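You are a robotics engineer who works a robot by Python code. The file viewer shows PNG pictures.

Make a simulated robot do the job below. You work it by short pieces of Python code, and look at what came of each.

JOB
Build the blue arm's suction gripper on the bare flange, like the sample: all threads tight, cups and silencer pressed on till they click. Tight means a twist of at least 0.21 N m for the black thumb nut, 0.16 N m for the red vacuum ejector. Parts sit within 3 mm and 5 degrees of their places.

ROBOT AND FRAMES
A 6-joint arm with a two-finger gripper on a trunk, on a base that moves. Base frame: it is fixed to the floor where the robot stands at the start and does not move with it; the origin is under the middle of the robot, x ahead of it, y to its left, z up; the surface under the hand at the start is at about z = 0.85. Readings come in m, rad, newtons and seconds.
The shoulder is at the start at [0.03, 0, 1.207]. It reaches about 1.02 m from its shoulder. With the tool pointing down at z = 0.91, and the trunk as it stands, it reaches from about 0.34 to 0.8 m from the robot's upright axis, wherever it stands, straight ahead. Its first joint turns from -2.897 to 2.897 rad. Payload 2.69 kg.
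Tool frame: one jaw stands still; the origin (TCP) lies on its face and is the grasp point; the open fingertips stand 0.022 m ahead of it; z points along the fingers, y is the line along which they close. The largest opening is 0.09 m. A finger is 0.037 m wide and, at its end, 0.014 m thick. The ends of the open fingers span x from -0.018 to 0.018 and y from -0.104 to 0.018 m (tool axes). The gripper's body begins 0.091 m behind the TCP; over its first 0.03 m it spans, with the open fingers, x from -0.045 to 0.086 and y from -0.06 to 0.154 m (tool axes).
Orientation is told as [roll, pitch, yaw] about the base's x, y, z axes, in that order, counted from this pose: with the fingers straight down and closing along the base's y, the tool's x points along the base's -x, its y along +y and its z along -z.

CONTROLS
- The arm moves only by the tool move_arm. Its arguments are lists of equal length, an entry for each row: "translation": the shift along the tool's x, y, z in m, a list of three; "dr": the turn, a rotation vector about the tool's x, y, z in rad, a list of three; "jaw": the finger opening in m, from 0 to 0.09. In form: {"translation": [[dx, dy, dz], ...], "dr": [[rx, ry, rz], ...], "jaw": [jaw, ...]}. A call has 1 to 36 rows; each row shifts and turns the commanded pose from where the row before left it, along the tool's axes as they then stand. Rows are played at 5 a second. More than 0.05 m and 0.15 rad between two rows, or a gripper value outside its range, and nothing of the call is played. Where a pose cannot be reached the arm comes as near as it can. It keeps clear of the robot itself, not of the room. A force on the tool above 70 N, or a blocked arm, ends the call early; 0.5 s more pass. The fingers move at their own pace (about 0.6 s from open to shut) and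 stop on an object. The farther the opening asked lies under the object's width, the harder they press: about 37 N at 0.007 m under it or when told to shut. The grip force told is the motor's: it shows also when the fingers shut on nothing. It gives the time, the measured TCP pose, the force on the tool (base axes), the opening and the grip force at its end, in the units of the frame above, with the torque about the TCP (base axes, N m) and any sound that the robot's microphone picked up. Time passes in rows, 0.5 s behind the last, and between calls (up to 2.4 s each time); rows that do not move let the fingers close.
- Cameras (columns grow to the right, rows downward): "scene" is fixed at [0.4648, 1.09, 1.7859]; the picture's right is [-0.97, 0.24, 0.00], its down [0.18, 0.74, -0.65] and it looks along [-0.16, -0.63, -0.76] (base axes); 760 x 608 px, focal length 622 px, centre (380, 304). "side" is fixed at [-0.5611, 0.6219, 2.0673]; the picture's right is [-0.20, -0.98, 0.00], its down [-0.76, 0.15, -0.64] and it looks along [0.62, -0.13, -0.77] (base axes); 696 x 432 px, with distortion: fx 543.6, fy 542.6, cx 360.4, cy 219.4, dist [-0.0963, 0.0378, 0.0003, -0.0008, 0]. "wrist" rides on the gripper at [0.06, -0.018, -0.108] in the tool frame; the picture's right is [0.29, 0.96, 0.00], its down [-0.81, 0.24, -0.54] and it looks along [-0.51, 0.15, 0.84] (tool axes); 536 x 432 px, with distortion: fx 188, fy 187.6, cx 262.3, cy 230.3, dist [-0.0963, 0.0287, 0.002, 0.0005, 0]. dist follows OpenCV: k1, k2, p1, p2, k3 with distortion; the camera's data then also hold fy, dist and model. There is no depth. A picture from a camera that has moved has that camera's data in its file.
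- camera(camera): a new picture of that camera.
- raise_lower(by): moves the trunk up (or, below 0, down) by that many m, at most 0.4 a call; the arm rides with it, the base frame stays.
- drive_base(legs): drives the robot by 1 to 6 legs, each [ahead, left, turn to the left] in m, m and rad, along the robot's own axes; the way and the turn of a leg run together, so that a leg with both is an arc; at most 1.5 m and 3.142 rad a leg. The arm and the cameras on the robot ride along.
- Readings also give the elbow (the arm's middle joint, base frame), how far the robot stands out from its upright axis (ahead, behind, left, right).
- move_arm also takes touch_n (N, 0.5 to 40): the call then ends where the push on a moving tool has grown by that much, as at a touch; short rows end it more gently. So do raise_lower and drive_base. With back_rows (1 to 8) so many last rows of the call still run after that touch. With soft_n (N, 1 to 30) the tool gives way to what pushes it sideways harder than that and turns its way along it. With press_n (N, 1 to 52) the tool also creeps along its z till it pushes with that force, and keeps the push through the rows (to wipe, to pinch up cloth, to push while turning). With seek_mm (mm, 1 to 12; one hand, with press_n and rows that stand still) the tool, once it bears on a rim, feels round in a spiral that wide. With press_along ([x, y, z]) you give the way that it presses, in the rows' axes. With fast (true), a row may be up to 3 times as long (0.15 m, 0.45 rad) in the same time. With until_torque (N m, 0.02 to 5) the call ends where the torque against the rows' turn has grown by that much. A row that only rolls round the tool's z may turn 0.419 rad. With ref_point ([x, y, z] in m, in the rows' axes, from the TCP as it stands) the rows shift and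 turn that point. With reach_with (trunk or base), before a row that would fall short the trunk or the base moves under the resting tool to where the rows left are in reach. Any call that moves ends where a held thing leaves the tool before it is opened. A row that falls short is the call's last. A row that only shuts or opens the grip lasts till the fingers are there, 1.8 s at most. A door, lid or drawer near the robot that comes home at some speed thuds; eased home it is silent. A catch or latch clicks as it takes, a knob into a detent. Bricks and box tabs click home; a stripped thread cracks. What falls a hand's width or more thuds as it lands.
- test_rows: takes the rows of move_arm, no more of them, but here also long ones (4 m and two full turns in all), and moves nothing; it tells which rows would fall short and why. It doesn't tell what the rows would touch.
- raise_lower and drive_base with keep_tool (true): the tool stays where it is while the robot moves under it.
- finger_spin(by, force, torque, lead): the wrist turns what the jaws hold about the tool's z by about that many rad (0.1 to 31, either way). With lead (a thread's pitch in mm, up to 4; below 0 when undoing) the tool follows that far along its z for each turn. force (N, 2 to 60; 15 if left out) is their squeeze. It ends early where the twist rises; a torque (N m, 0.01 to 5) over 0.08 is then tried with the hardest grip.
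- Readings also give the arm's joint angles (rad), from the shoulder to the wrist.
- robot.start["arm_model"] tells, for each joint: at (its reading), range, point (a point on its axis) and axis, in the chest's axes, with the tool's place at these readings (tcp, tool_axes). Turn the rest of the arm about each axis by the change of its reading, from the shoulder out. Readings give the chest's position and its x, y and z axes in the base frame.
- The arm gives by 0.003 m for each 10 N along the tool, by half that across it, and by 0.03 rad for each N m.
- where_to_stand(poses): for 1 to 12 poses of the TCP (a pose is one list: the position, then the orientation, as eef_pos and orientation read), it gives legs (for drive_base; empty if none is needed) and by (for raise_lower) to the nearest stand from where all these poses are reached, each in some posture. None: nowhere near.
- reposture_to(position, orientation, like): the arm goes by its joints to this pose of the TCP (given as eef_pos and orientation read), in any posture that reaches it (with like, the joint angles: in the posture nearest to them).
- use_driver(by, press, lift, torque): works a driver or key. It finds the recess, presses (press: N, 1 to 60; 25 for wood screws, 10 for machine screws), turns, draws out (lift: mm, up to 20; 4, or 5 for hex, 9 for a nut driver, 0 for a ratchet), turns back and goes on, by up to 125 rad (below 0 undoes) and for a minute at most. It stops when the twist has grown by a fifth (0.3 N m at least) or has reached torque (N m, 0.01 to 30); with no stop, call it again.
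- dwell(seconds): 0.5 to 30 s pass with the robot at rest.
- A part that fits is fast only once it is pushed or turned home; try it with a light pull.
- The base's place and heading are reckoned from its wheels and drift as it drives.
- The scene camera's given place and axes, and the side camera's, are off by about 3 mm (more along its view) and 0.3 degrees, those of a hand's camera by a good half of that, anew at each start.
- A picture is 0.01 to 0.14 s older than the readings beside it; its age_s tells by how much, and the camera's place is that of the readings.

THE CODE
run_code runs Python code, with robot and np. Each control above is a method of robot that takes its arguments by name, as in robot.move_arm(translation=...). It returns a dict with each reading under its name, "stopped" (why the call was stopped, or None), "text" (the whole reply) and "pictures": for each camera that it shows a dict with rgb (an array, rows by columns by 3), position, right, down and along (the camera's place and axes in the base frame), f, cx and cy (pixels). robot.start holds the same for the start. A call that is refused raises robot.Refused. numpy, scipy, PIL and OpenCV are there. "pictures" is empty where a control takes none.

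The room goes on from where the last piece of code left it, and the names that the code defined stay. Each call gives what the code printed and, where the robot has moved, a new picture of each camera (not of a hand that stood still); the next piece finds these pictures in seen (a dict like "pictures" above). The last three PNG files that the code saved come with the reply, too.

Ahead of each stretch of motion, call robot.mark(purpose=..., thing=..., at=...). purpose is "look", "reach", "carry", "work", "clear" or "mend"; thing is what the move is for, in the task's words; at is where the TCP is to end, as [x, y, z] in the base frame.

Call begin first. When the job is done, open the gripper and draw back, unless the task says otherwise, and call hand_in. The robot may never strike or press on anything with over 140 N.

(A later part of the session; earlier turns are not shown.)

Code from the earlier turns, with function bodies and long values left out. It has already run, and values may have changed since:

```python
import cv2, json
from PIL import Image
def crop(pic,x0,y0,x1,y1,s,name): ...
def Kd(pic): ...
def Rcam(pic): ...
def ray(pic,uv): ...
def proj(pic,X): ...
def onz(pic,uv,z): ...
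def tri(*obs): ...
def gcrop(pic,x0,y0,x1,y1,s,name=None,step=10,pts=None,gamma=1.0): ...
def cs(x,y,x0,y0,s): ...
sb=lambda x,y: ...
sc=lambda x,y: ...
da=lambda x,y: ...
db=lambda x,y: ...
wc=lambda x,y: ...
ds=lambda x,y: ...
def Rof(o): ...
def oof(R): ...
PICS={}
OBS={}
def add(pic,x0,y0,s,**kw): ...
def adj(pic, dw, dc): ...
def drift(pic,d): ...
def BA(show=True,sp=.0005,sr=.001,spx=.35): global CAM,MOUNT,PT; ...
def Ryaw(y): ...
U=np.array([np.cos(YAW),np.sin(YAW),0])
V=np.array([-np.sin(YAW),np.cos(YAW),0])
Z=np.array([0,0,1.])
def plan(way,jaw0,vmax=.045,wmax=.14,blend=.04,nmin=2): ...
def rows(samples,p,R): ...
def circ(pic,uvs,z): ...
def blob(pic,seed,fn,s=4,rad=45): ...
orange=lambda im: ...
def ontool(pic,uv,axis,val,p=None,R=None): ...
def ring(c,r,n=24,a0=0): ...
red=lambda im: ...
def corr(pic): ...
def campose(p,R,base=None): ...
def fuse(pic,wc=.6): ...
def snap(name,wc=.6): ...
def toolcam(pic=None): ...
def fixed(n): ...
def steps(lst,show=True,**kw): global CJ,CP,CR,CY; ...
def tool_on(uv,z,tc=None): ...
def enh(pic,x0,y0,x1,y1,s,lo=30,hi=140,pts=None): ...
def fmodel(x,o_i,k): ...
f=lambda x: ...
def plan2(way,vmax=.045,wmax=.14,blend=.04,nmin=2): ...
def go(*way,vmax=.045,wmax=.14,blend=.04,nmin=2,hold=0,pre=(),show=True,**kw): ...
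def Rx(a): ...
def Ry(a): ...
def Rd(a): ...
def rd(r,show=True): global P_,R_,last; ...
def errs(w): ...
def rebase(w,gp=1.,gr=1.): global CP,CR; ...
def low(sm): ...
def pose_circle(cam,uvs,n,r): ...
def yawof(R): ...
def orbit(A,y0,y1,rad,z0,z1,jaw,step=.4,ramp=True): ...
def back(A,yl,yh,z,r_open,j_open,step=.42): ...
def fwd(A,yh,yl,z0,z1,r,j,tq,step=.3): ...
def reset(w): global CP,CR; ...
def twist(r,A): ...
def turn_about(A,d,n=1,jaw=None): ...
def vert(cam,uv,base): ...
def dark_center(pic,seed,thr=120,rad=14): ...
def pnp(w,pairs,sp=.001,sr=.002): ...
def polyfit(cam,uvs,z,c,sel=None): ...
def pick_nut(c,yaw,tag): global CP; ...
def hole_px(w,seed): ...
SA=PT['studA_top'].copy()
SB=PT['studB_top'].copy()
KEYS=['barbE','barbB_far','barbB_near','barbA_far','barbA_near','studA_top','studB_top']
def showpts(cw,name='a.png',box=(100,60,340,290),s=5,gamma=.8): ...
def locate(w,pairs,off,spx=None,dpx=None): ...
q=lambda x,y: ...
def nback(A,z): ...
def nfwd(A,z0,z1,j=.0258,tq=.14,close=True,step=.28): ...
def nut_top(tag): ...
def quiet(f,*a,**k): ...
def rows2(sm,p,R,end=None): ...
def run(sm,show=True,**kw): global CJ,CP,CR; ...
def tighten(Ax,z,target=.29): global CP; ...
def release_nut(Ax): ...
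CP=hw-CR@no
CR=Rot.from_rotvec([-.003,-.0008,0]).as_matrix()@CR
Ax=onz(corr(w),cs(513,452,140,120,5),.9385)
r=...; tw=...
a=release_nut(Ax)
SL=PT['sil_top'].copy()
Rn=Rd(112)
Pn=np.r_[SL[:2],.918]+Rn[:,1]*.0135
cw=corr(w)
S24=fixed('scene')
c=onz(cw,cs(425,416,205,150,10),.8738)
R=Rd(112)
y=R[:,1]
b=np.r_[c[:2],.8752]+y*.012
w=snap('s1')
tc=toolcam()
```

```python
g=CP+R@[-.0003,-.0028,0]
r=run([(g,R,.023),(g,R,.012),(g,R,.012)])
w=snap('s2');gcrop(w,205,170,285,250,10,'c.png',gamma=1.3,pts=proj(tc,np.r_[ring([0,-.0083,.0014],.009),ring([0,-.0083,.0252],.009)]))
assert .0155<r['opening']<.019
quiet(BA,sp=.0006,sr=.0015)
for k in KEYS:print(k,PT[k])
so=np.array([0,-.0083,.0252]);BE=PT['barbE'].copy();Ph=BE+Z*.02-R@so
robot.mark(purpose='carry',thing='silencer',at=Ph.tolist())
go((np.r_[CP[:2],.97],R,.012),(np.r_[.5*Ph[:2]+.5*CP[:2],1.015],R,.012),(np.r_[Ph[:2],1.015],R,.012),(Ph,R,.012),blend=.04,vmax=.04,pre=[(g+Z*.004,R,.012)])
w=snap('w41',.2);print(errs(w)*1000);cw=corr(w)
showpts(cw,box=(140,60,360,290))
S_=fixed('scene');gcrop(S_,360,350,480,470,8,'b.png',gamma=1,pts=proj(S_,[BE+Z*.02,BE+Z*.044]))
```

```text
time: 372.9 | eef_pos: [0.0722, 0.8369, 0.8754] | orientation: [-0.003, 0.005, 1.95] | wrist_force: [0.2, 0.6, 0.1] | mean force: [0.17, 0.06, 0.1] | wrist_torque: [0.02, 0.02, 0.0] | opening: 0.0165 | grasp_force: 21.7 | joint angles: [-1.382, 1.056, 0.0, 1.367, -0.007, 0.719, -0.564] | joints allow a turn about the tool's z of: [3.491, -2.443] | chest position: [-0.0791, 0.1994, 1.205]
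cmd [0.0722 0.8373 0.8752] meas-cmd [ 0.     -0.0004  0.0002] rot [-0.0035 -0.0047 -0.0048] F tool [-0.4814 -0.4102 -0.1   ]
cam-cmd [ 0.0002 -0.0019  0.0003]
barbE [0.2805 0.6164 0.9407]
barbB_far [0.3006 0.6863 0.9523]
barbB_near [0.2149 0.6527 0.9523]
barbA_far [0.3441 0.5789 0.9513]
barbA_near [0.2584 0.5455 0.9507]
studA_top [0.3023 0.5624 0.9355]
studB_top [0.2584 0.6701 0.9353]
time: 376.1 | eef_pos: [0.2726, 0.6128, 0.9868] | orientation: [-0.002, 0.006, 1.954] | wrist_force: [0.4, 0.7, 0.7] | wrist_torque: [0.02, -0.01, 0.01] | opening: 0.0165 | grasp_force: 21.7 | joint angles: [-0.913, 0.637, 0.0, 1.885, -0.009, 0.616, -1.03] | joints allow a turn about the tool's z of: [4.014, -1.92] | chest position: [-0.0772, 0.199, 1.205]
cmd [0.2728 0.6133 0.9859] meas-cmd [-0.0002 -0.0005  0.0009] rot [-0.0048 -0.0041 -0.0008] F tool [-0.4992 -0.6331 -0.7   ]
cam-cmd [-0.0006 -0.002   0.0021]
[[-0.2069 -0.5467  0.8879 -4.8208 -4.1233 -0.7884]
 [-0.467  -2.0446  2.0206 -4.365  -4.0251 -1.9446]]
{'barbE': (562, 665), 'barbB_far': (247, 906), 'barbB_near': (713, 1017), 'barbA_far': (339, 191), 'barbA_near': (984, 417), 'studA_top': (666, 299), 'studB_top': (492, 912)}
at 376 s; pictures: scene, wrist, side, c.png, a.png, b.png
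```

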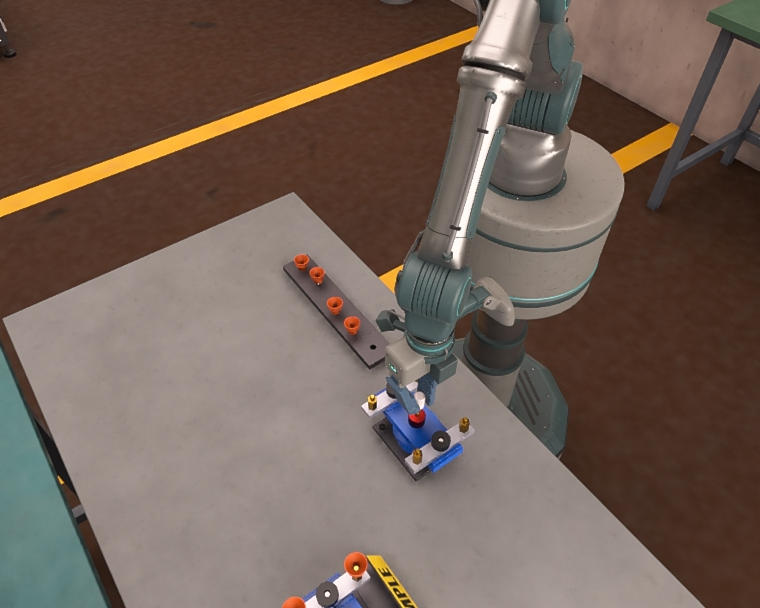

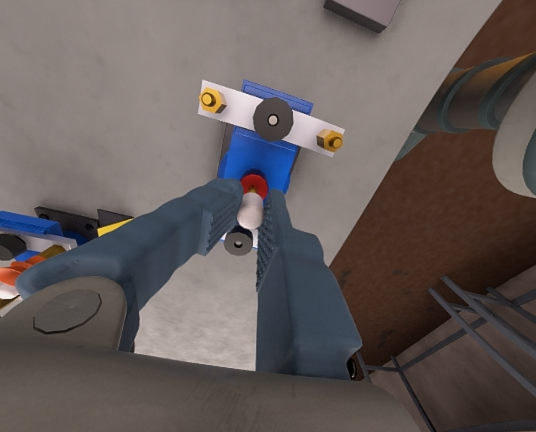

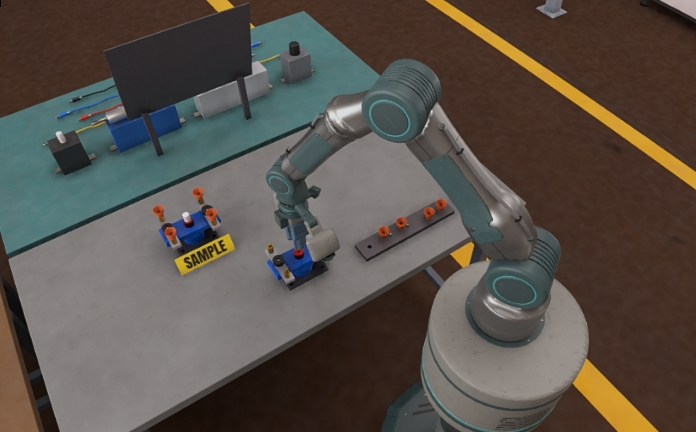

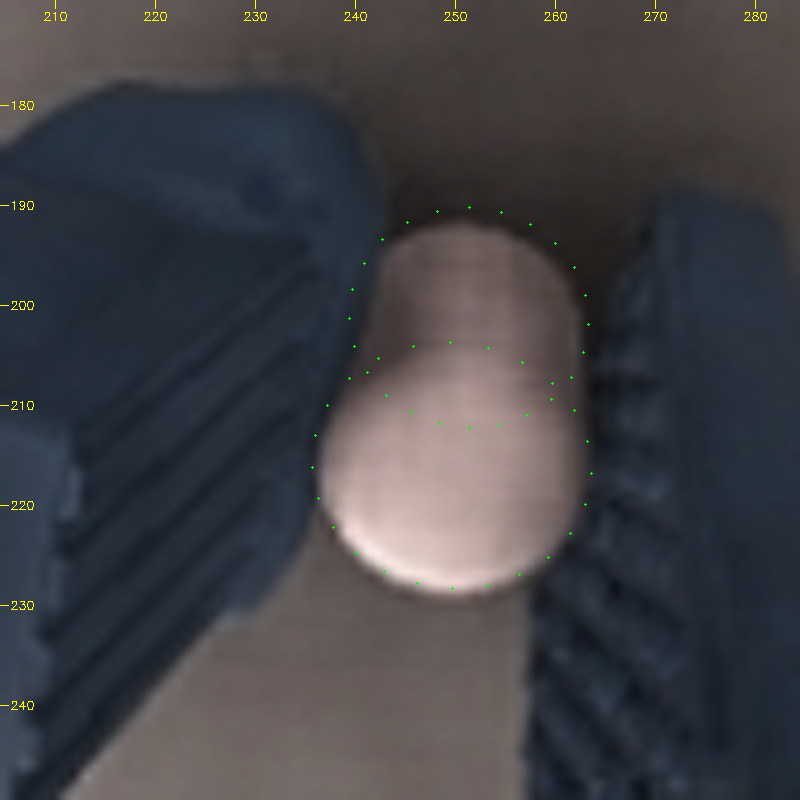

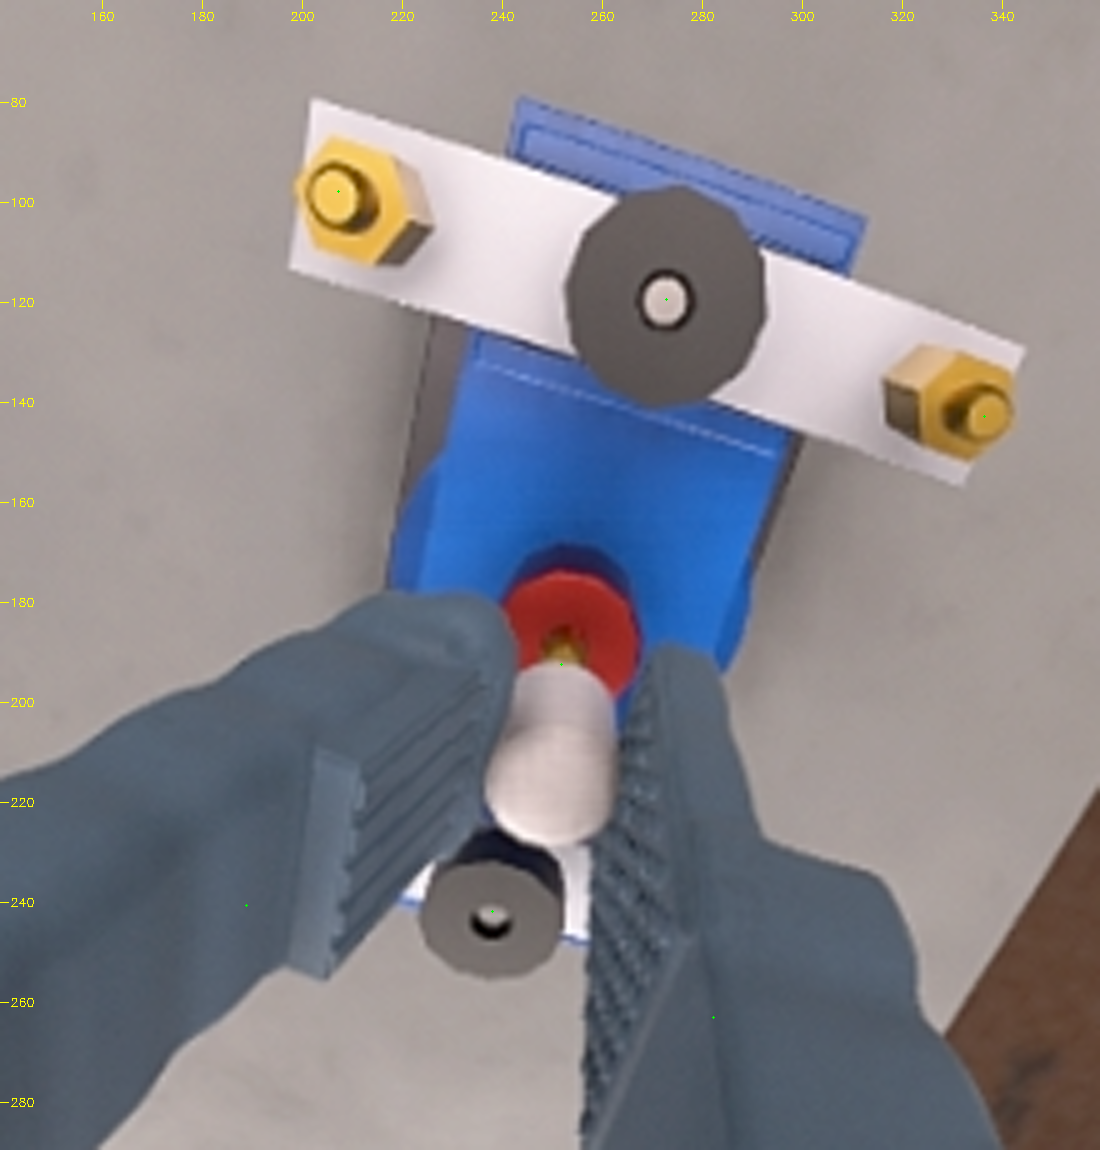

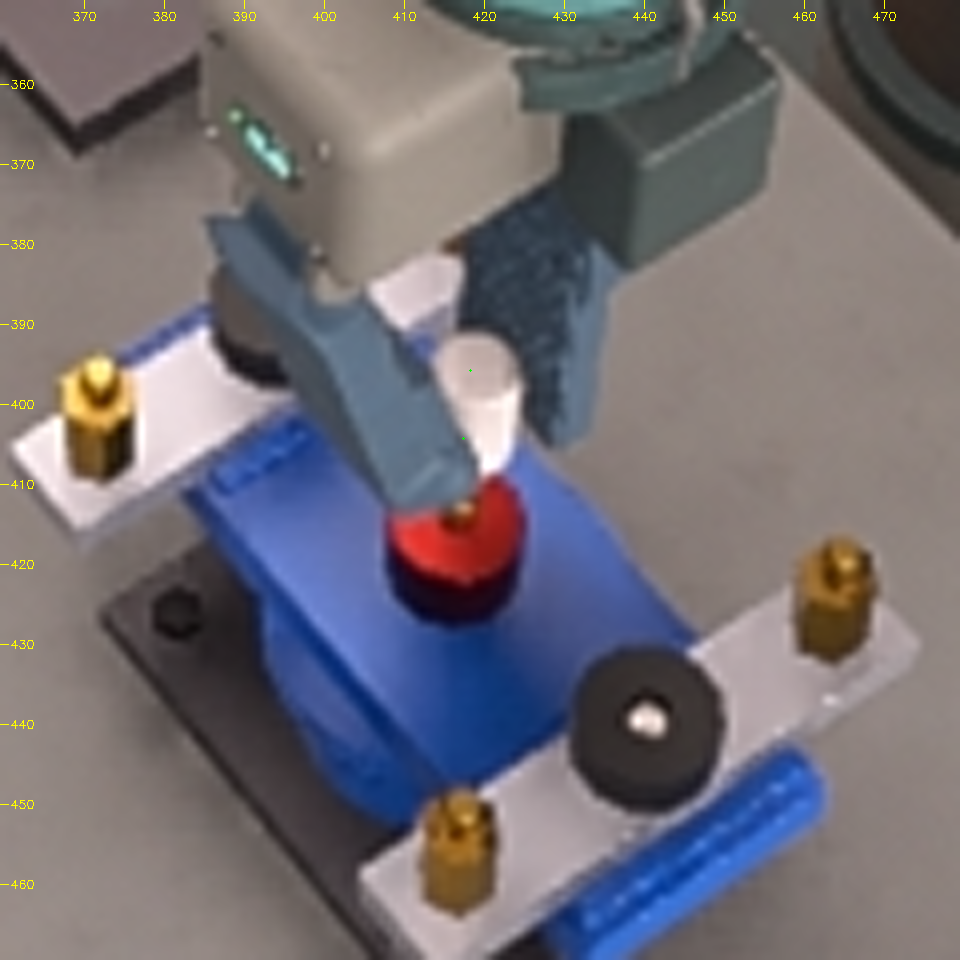

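```python
w=PICS['w41']
add('w41',140,60,5,barbA_far=(336,195),barbA_near=(986,417),studA_top=(665,300))
so=np.array([-.0006,-.0083,.0252])
hw=locate(w,[(PT[k],OBS[k]['w41']) for k in('barbA_far','barbA_near','studA_top')]+[(np.r_[SB[:2],.9385],cs(491,921,140,60,5))],so);print(hw-BE)
P0=CP+(BE-hw);zt=P0[2]
robot.mark(purpose='carry',thing='silencer',at=(P0-Z*.01).tolist())
r=run([(P0+Z*h,CR,.008) for h in [.016,.011,.006,.003,.001,-.0005,-.002,-.0035,-.005,-.006,-.007,-.008,-.009,-.010,-.011]],touch_n=3.5)
w=snap('w42');hh=(w['tcp'][2]+w['pc'][2])/2-zt;print(errs(w)*1000,'height',hh)
CP[2]=zt+hh-.0003*max(0,r['wrist_force'][2]);w['cmd']=(CP.copy(),CR.copy());fuse(w,.3)
gcrop(w,205,170,285,250,10,'a.png',pts=proj(tc,np.r_[ring([0,-.0083,.0014],.009),ring([0,-.0083,.0252],.009)]))
S_=fixed('scene');gcrop(S_,380,370,460,450,10,'b.png',gamma=1,pts=proj(S_,[BE+Z*.024,BE+Z*.0147]))
```

```text
loc-cmd [-0.2257 -1.2071  0.92  ] [-2.7276 -2.9672 -2.7593] res [ 0.2  -0.37 -0.36  0.12  0.09  0.07  0.05  0.27]
[-0.0003 -0.0007  0.0209]
time: 379.7 | eef_pos: [0.2729, 0.6128, 0.9568] | orientation: [0.002, 0.005, 1.952] | wrist_force: [0.1, -2.2, -2.0] | wrist_torque: [-0.05, 0.09, -0.05] | opening: 0.0159 | grasp_force: 36.9 | joint angles: [-0.913, 0.696, 0.0, 1.881, -0.009, 0.565, -1.03] | joints allow a turn about the tool's z of: [4.014, -1.92] | chest position: [-0.0768, 0.1986, 1.2049] | heard: snap | stopped in row 15: the force on the tool changed by as much as was asked; the commanded pose now lies on the row's line, as far along as the tool got
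cmd [0.2732 0.614  0.954 ] meas-cmd [-0.0003 -0.0012  0.0028] rot [-0.0054 -0.     -0.0028] F tool [2.0773 0.7314 2.    ]
cam-cmd [-0.     -0.001   0.0027]
[[-0.2752 -1.2352  2.7879 -5.3905 -0.0343 -2.7993]
 [-0.112  -1.3994  2.5517 -6.0174  1.4324 -2.2489]] height -0.008214581920325426
at 380 s; pictures: scene, wrist, side, a.png, b.png
```

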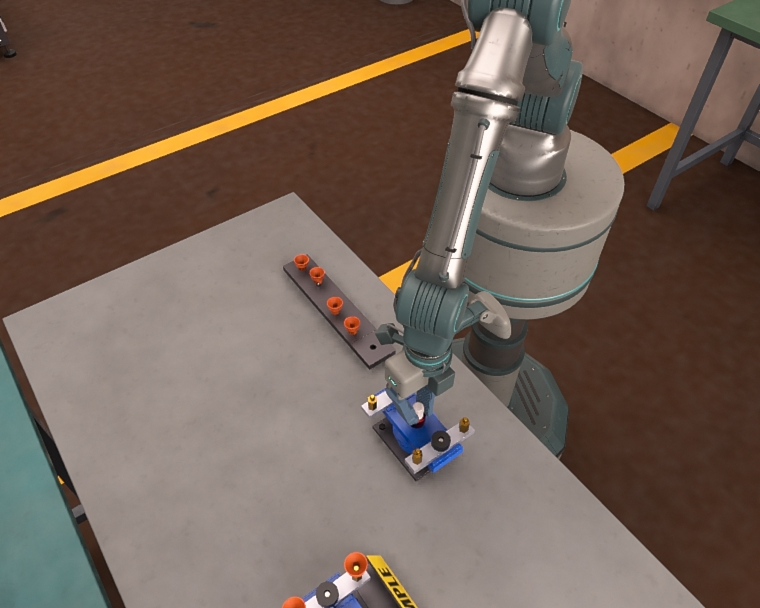

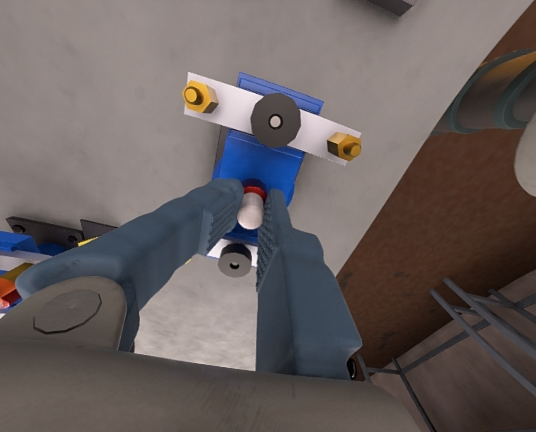

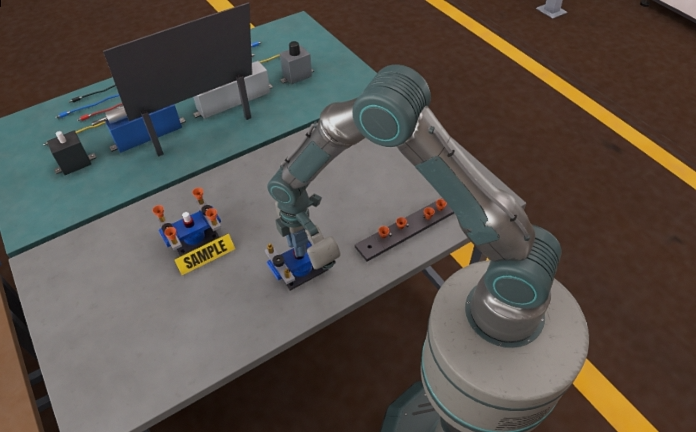

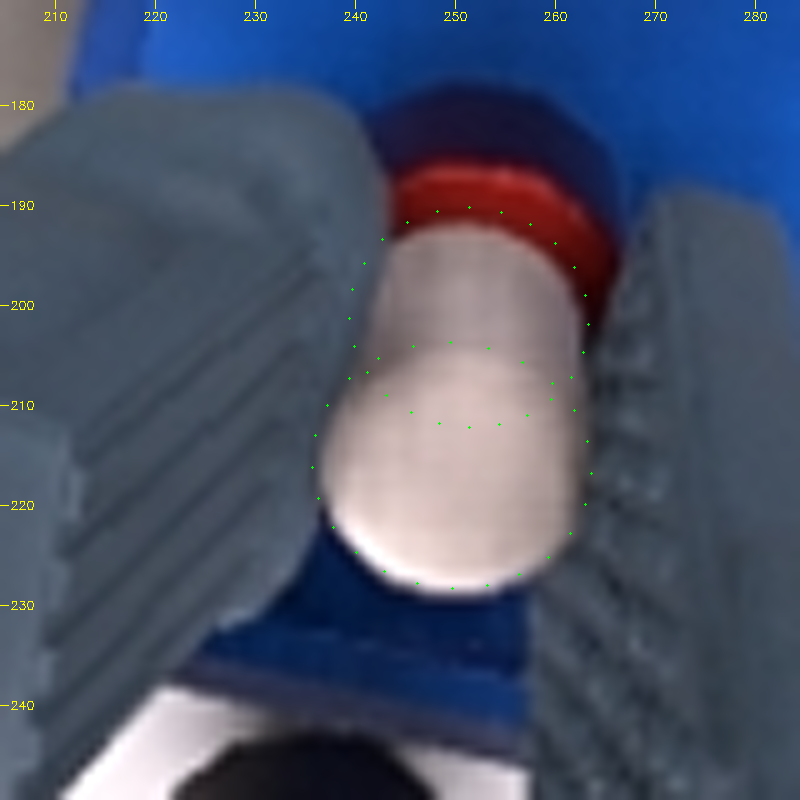

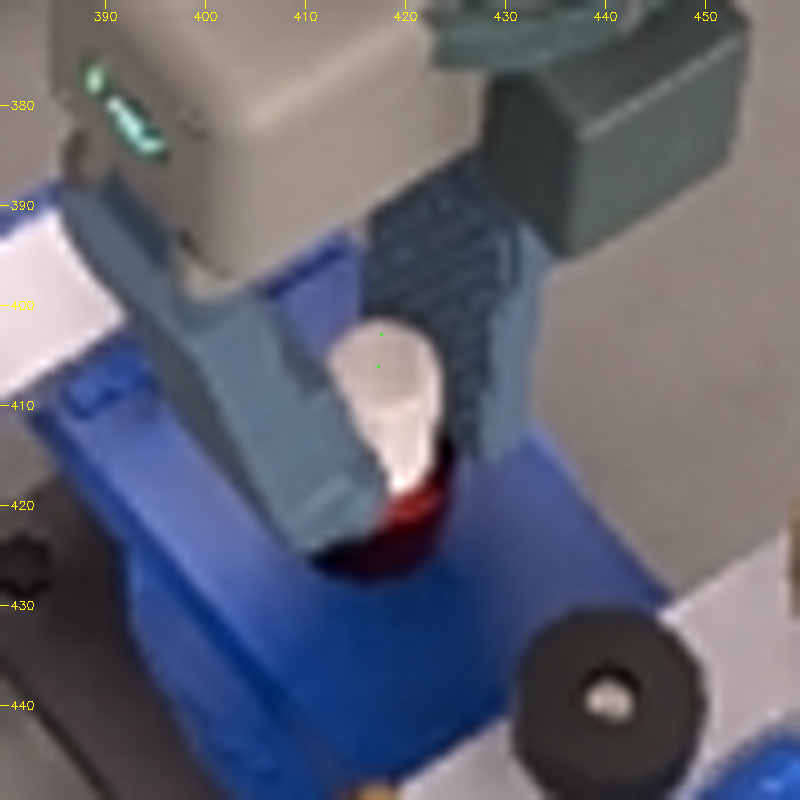

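```python
g=CP+[0,-.0003,0]
robot.mark(purpose='work',thing='silencer',at=g.tolist())
r=run([(g-Z*.0015,CR,.008),(g-Z*.003,CR,.008)])
r=run([(g-Z*.001,CR,.008),(g+Z*.0003,CR,.008)]+[(g+Z*.0003,CR,.008)]*2)
```

```text
time: 380.3 | eef_pos: [0.2728, 0.6128, 0.9568] | orientation: [0.002, 0.005, 1.952] | wrist_force: [-0.3, -5.2, 6.1] | wrist_torque: [-0.14, 0.1, -0.09] | opening: 0.0159 | grasp_force: 36.7 | joint angles: [-0.913, 0.698, 0.0, 1.88, -0.009, 0.565, -1.028] | joints allow a turn about the tool's z of: [4.014, -1.92] | chest position: [-0.0771, 0.1978, 1.2056]
cmd [0.2732 0.6137 0.9538] meas-cmd [-0.0004 -0.0009  0.003 ] rot [-0.0054 -0.     -0.0028] F tool [ 4.7088  2.2263 -6.1   ]
time: 381.2 | eef_pos: [0.2729, 0.6128, 0.9568] | orientation: [0.002, 0.005, 1.952] | wrist_force: [1.3, -0.9, -1.8] | mean force: [1.68, -2.2, -1.81] | wrist_torque: [-0.08, 0.1, -0.05] | opening: 0.0159 | grasp_force: 37.1 | joint angles: [-0.913, 0.696, 0.0, 1.881, -0.009, 0.565, -1.03] | joints allow a turn about the tool's z of: [4.014, -1.92] | chest position: [-0.0775, 0.1982, 1.2054]
cmd [0.2732 0.6137 0.9571] meas-cmd [-0.0003 -0.0009 -0.0003] rot [-0.0054 -0.     -0.0028] F tool [ 1.3215 -0.8682  1.8   ]
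at 381 s; pictures: scene, wrist, side
```

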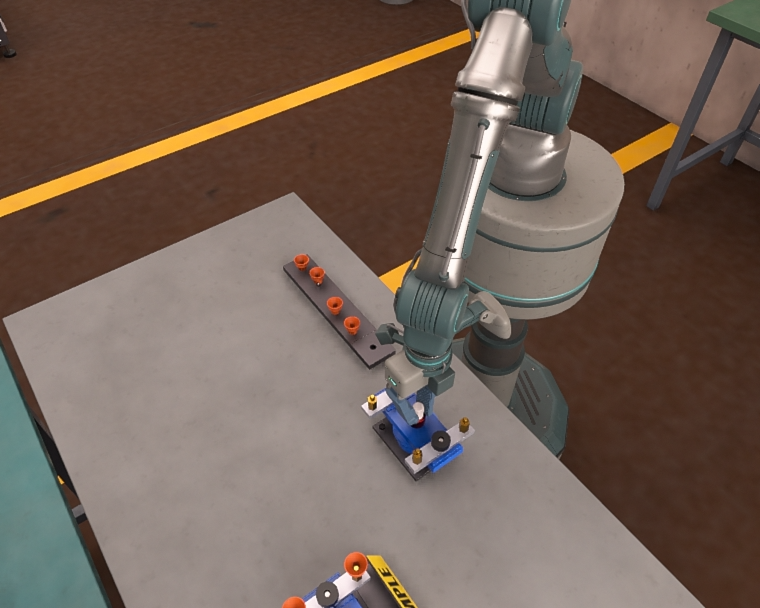

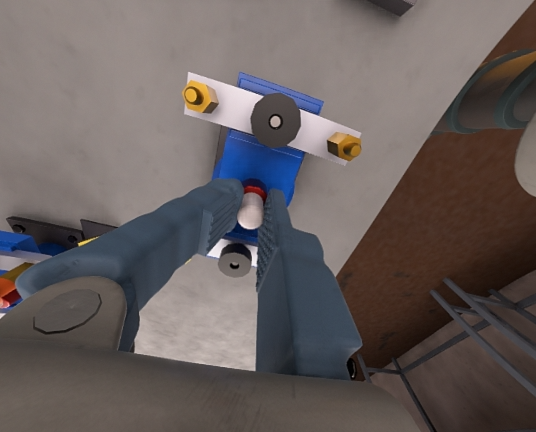

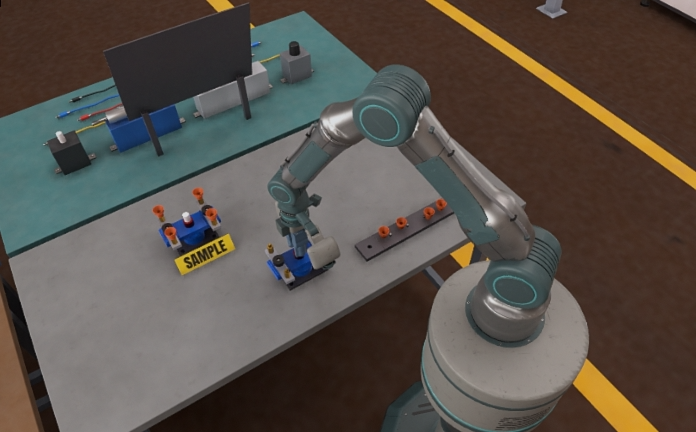

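```python
pg={'cup4':tri((CAM['w2'],cs(302,603,215,0,6)),(CAM['D'],db(319,691)),(CAM['w9'],cs(515,868,385,235,7)))[0],
'cup3':tri((CAM['w1'],cs(737,204,110,100,4)),(CAM['D'],db(438,628)))[0],
'cup2':tri((CAM['S'],cs(267,312,285,245,8)),(CAM['w9'],cs(1035,912,385,235,7)))[0]}
for k,p in pg.items():
    d=p-PT[k];print(k,PT[k],p,'dist',np.hypot(*d[:2]),'dir',np.degrees(np.arctan2(d[1],d[0])),d@U,d@V)
print([PT['cup%d'%i]@V for i in(1,2,3,4)],[PT['cup%d'%i]@U for i in(1,2,3,4)])
gcrop(PICS['w24'],170,250,240,365,9,'a.png',gamma=.7)
gcrop(PICS['w14'],370,265,500,340,9,'b.png',gamma=.7)
```

```text
cup4 [0.3352 0.376  0.8884] [0.3329 0.3566 0.8694] dist 0.019514546241565713 dir -96.6406615585378 -0.009353611270124244 -0.017126805633906495
cup3 [0.357  0.3201 0.8883] [0.3559 0.3014 0.8692] dist 0.018759157123394366 dir -93.26733406542836 -0.008007202730883735 -0.01696439448983446
cup2 [0.3761 0.2341 0.8889] [0.3775 0.2474 0.8692] dist 0.013360670663309775 dir 83.7792533484488 0.006317858353200567 0.011772518269355978
[np.float64(0.02649002798191689), np.float64(0.07619877833596045), np.float64(0.1630951216595411), np.float64(0.22305403322426576)] [np.float64(0.44305999164889387), np.float64(0.4363717179568583), np.float64(0.4508983638267593), np.float64(0.451597827667522)]
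at 381 s; pictures: a.png, b.png
```

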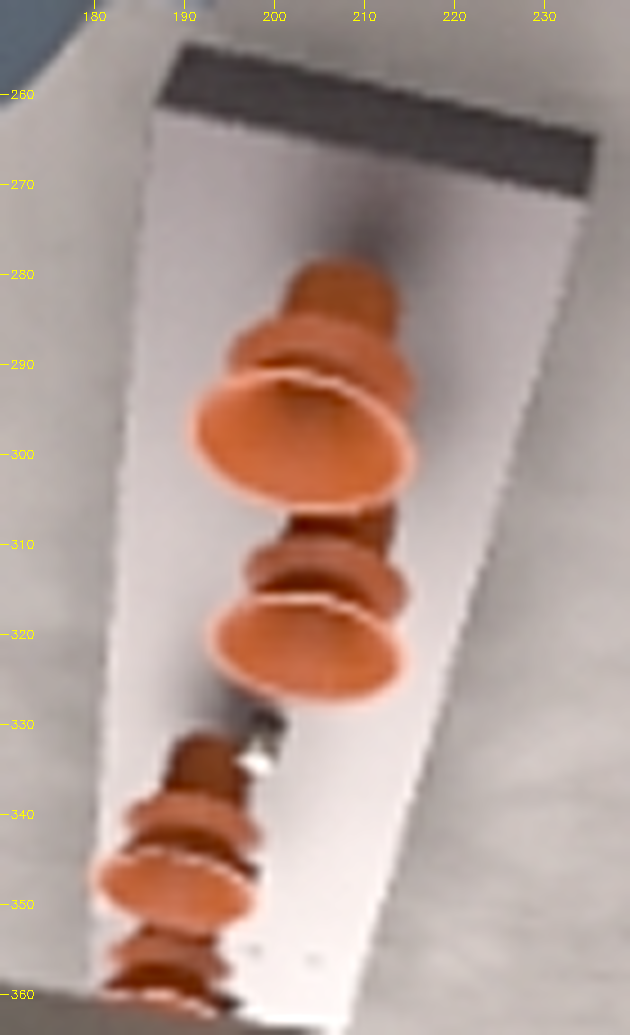

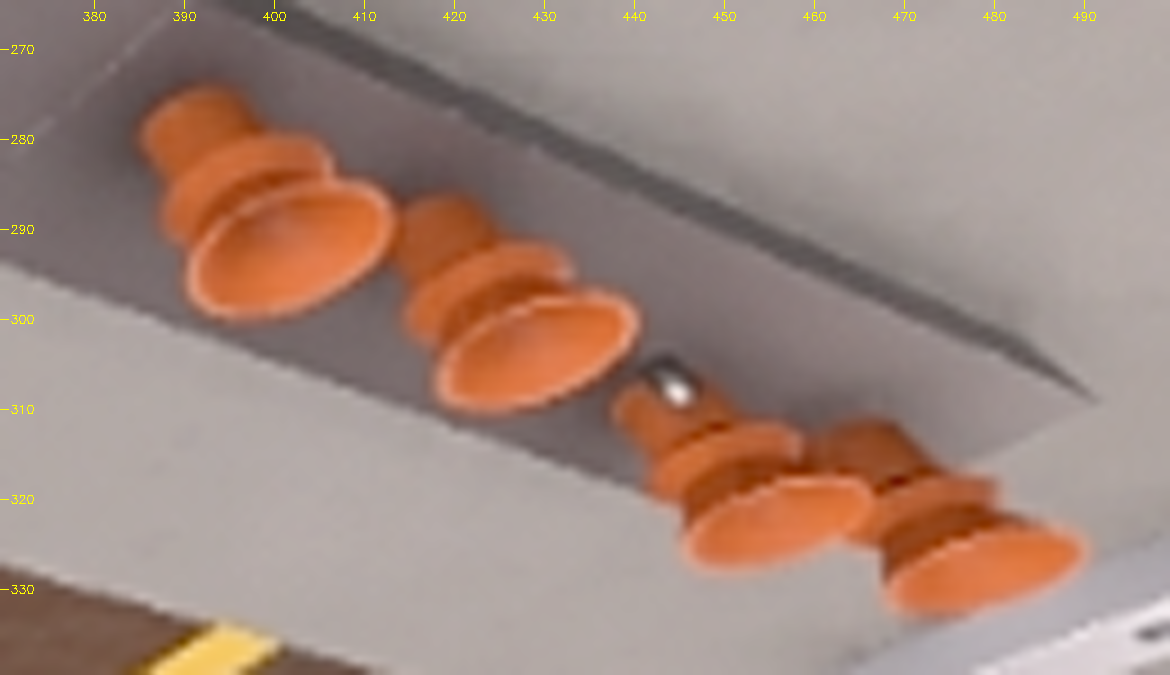

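```python
S=fixed('scene');D=fixed('side')
Image.fromarray(cv2.resize(S['rgb'],None,fx=2,fy=2,interpolation=cv2.INTER_CUBIC)).save('a.png')
Image.fromarray(cv2.resize(D['rgb'],None,fx=2,fy=2,interpolation=cv2.INTER_CUBIC)).save('b.png')
w=robot.camera(camera='wrist')['pictures']['wrist']
Image.fromarray(cv2.resize(w['rgb'],None,fx=2,fy=2,interpolation=cv2.INTER_CUBIC)).save('c.png')
print(last['text'])
```

```text
time: 381.2
eef_pos: [0.2729, 0.6128, 0.9568]
orientation: [0.002, 0.005, 1.952]
wrist_force: [1.3, -0.9, -1.8]
mean force: [1.68, -2.2, -1.81]
wrist_torque: [-0.08, 0.1, -0.05]
opening: 0.0159
grasp_force: 37.1
joint angles: [-0.913, 0.696, 0.0, 1.881, -0.009, 0.565, -1.03]
elbow: [0.1262, 0.4288, 1.4942]
joints allow a turn about the tool's z of: [4.014, -1.92]
trunk travel left (down, up): [-0.275, 0.265]
robot x, y, heading: [-0.0776, 0.1934, 0.002]
stands out: [0.417, 0.27, 0.48, 0.27]
chest position: [-0.0775, 0.1982, 1.2054]
chest axes: [[1.0, 0.0008, -0.0024], [-0.0009, 1.0, -0.0022], [0.0024, 0.0022, 1.0]]
at 381 s; pictures: a.png, b.png, c.png
```

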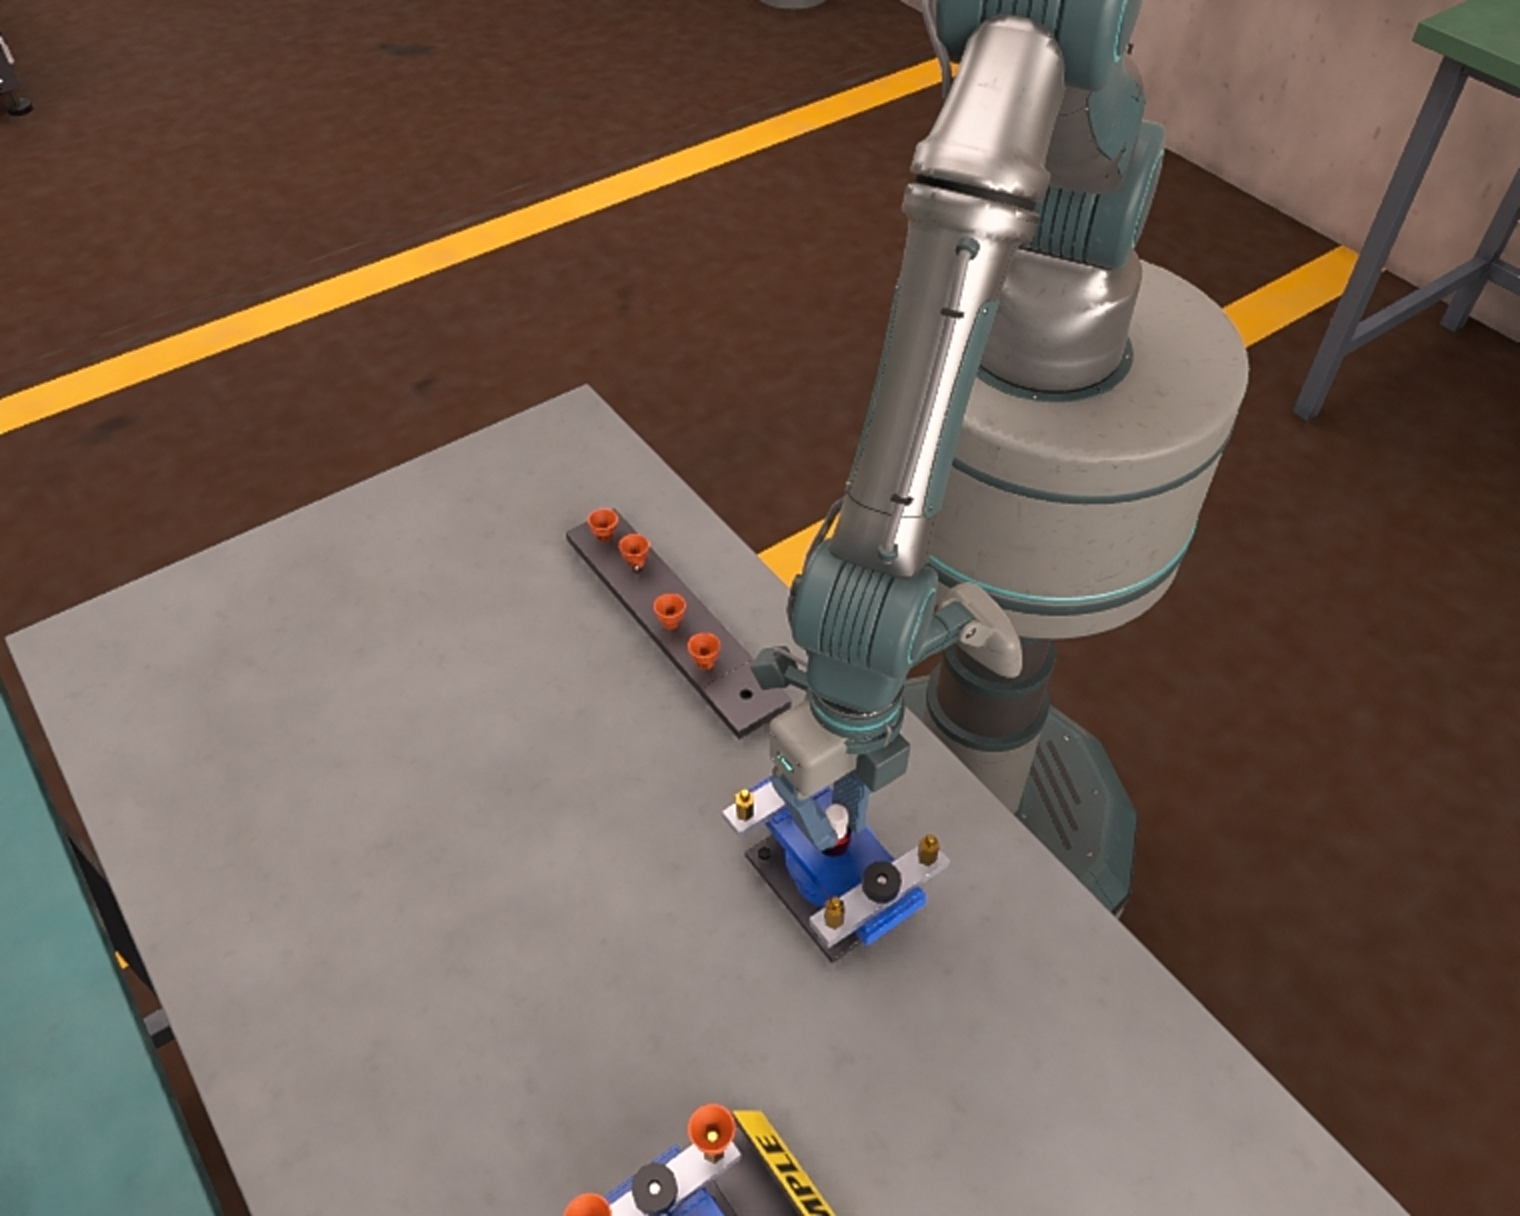

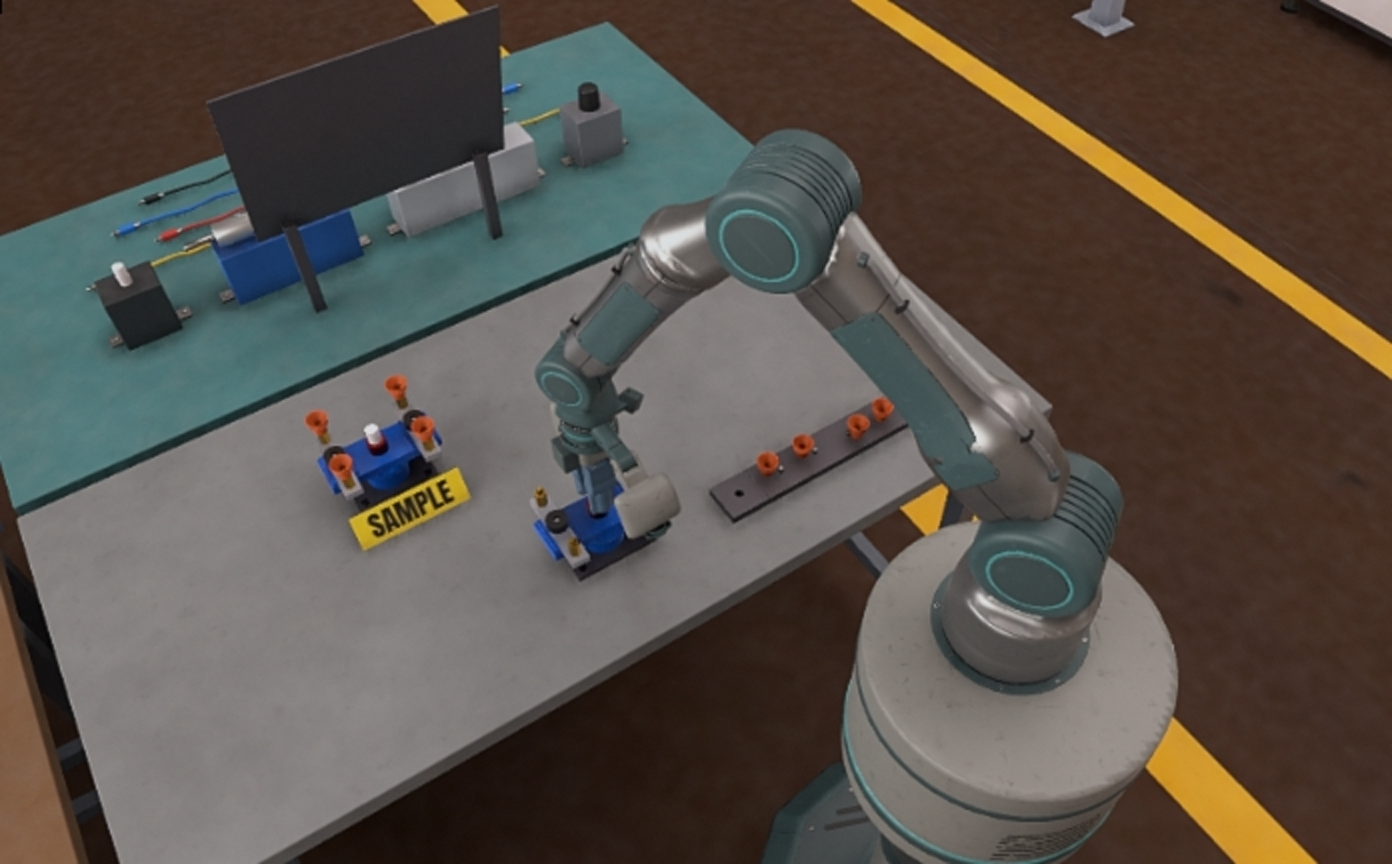

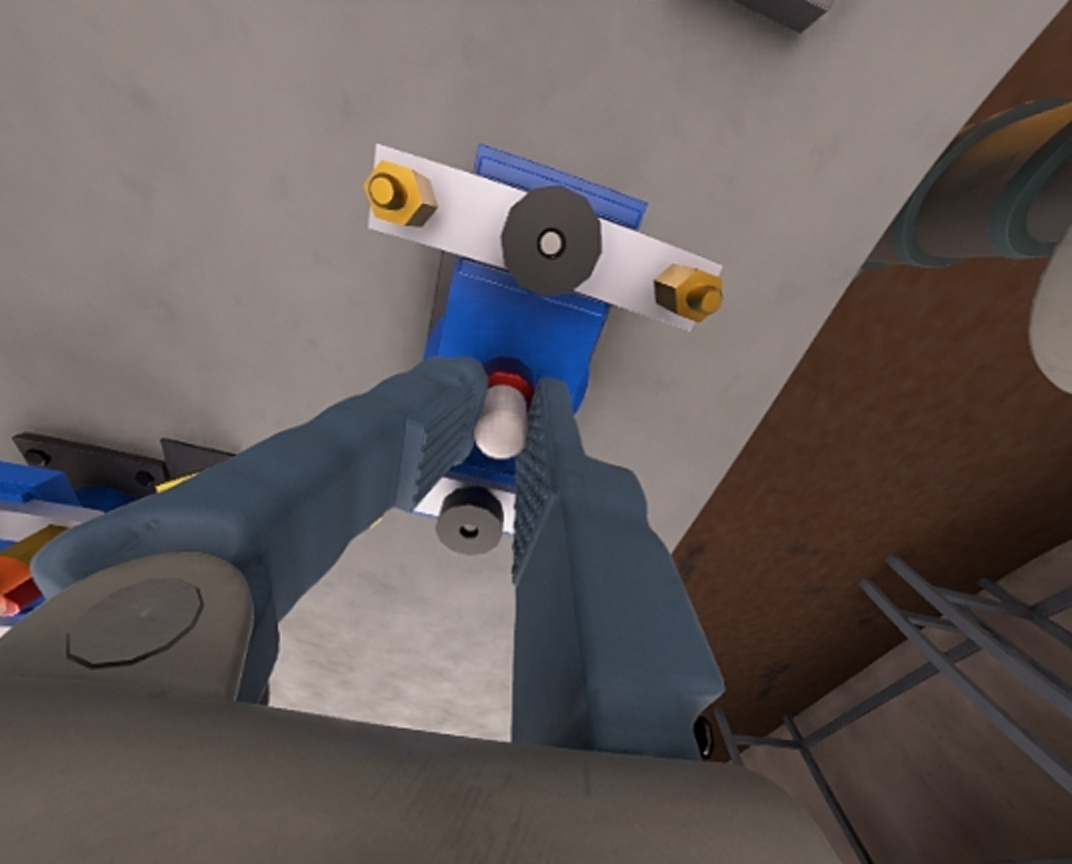

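```python
R112=Rd(112)
robot.mark(purpose='clear',thing='silencer',at=(CP+[0,0,.05]).tolist())
p1=CP-0.003*U
c4=PT['cup4'].copy()
hov=c4-0.018*U; hov[2]=0.925
pre=[(CP.copy(),CR,0.028),(CP-0.001*U,CR,0.028),(p1,CR,0.028)]
way=[(np.r_[p1[:2],1.015],R112,0.03),(np.r_[hov[:2]+0.02*V[:2],1.0],R112,0.038),(hov,R112,0.038)]
sm=pre+plan2([pre[-1]]+way,.045,.14,.03,2)
for s in sm: print(s[0].round(4),round(s[2],4))
print(robot.test_rows(**rows2(sm,CP,CR))['text'])
```

```text
[0.2732 0.6137 0.9571] 0.028
[0.2723 0.6133 0.9571] 0.028
[0.2704 0.6126 0.9571] 0.028
[0.2704 0.6126 0.9745] 0.0286
[0.2718 0.6051 1.0074] 0.03
[0.2793 0.5635 1.0117] 0.0317
[0.287  0.5207 1.0089] 0.0333
[0.2947 0.4779 1.006 ] 0.0348
[0.3024 0.4351 1.0032] 0.0363
[0.3102 0.394  0.9937] 0.0377
[0.3149 0.3782 0.9611] 0.038
[0.3173 0.3722 0.937 ] 0.038
[0.3185 0.3692 0.925 ] 0.038
every row is in reach
at 381 s; pictures: scene, wrist, side
```

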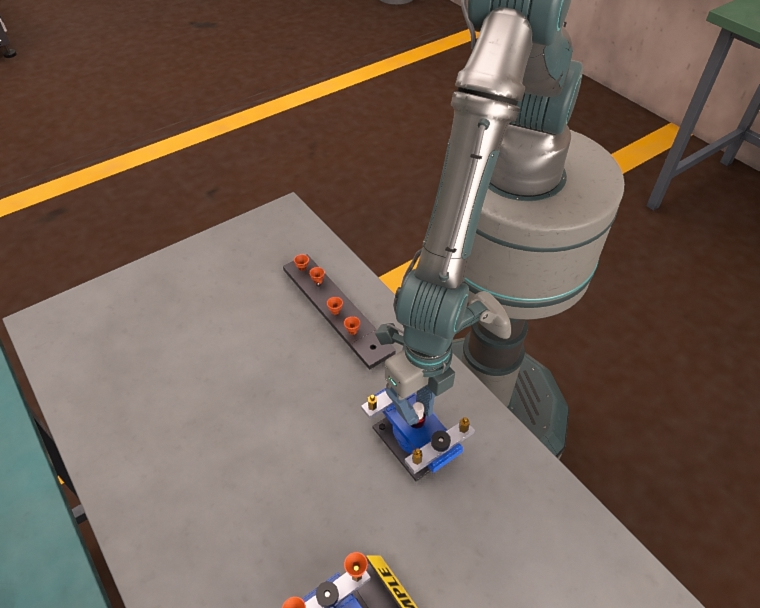

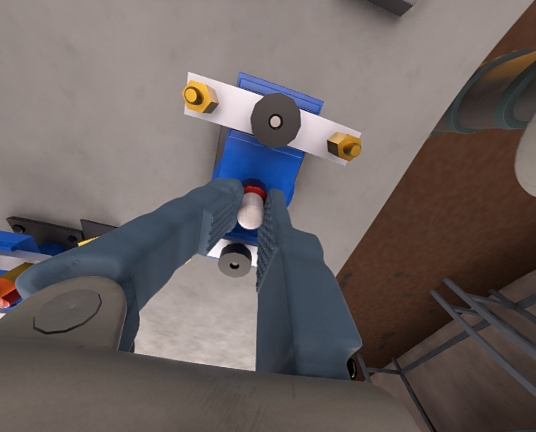

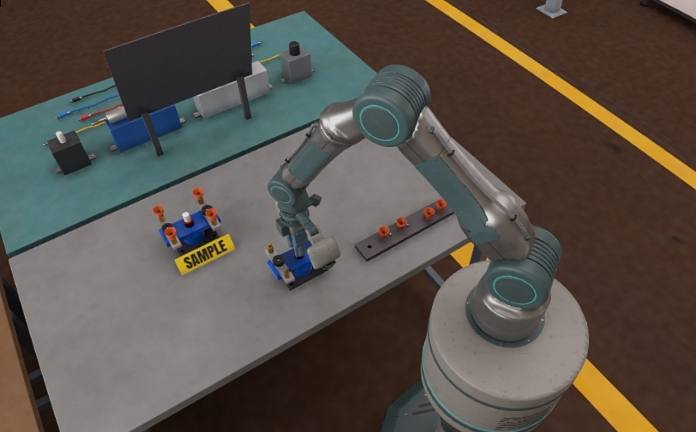

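```python
up=np.r_[p1[:2],1.0]
robot.mark(purpose='clear',thing='silencer',at=up.tolist())
r=go((up,R112,0.03),pre=pre)
robot.mark(purpose='reach',thing='suction cup',at=hov.tolist())
r=go((np.r_[hov[:2]+0.02*V[:2],1.0],R112,0.038),(hov,R112,0.038),blend=.05)
w=snap('w50');cw=corr(w)
print(errs(w)*1000)
uv=proj(cw,ring(c4,.015));print(proj(cw,c4))
u0=proj(cw,c4).astype(int)
gcrop(cw,u0[0]-60,u0[1]-60,u0[0]+60,u0[1]+60,8,'a.png',10,pts=uv,gamma=.8)
```

```text
time: 383.3 | eef_pos: [0.2691, 0.6119, 1.0006] | orientation: [-0.001, -0.002, 1.952] | wrist_force: [-0.6, 0.9, -0.2] | wrist_torque: [0.01, 0.03, -0.01] | opening: 0.0308 | grasp_force: 0.2 | joint angles: [-0.915, 0.607, 0.0, 1.892, 0.0, 0.635, -1.035] | joints allow a turn about the tool's z of: [4.014, -1.92] | chest position: [-0.0779, 0.1982, 1.2054]
cmd [0.2704 0.6126 1.    ] meas-cmd [-0.0013 -0.0007  0.0006] rot [ 0.0022 -0.0002 -0.0028] F tool [-1.0592  0.2191  0.2   ]
time: 385.5 | eef_pos: [0.3188, 0.3688, 0.9273] | orientation: [-0.004, -0.002, 1.953] | wrist_force: [-0.5, 0.7, -0.3] | wrist_torque: [0.01, -0.01, 0.02] | opening: 0.0378 | grasp_force: 0.2 | joint angles: [-0.436, 0.611, 0.0, 2.264, 0.003, 0.26, -1.52] | joints allow a turn about the tool's z of: [4.538, -1.396] | chest position: [-0.0767, 0.1969, 1.2059]
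cmd [0.3185 0.3693 0.925 ] meas-cmd [ 0.0003 -0.0005  0.0023] rot [ 0.0033 -0.003  -0.0018] F tool [-0.8363  0.2013  0.3   ]
cam-cmd [-0.0014 -0.0029  0.001 ]
[[ 0.3338 -0.4785  2.2521  3.3448 -2.9855 -1.7985]
 [-1.1976 -2.7372  0.9796  2.931  -3.0439 -0.6227]]
[240.0429 192.8491]
at 386 s; pictures: scene, wrist, side, a.png
```

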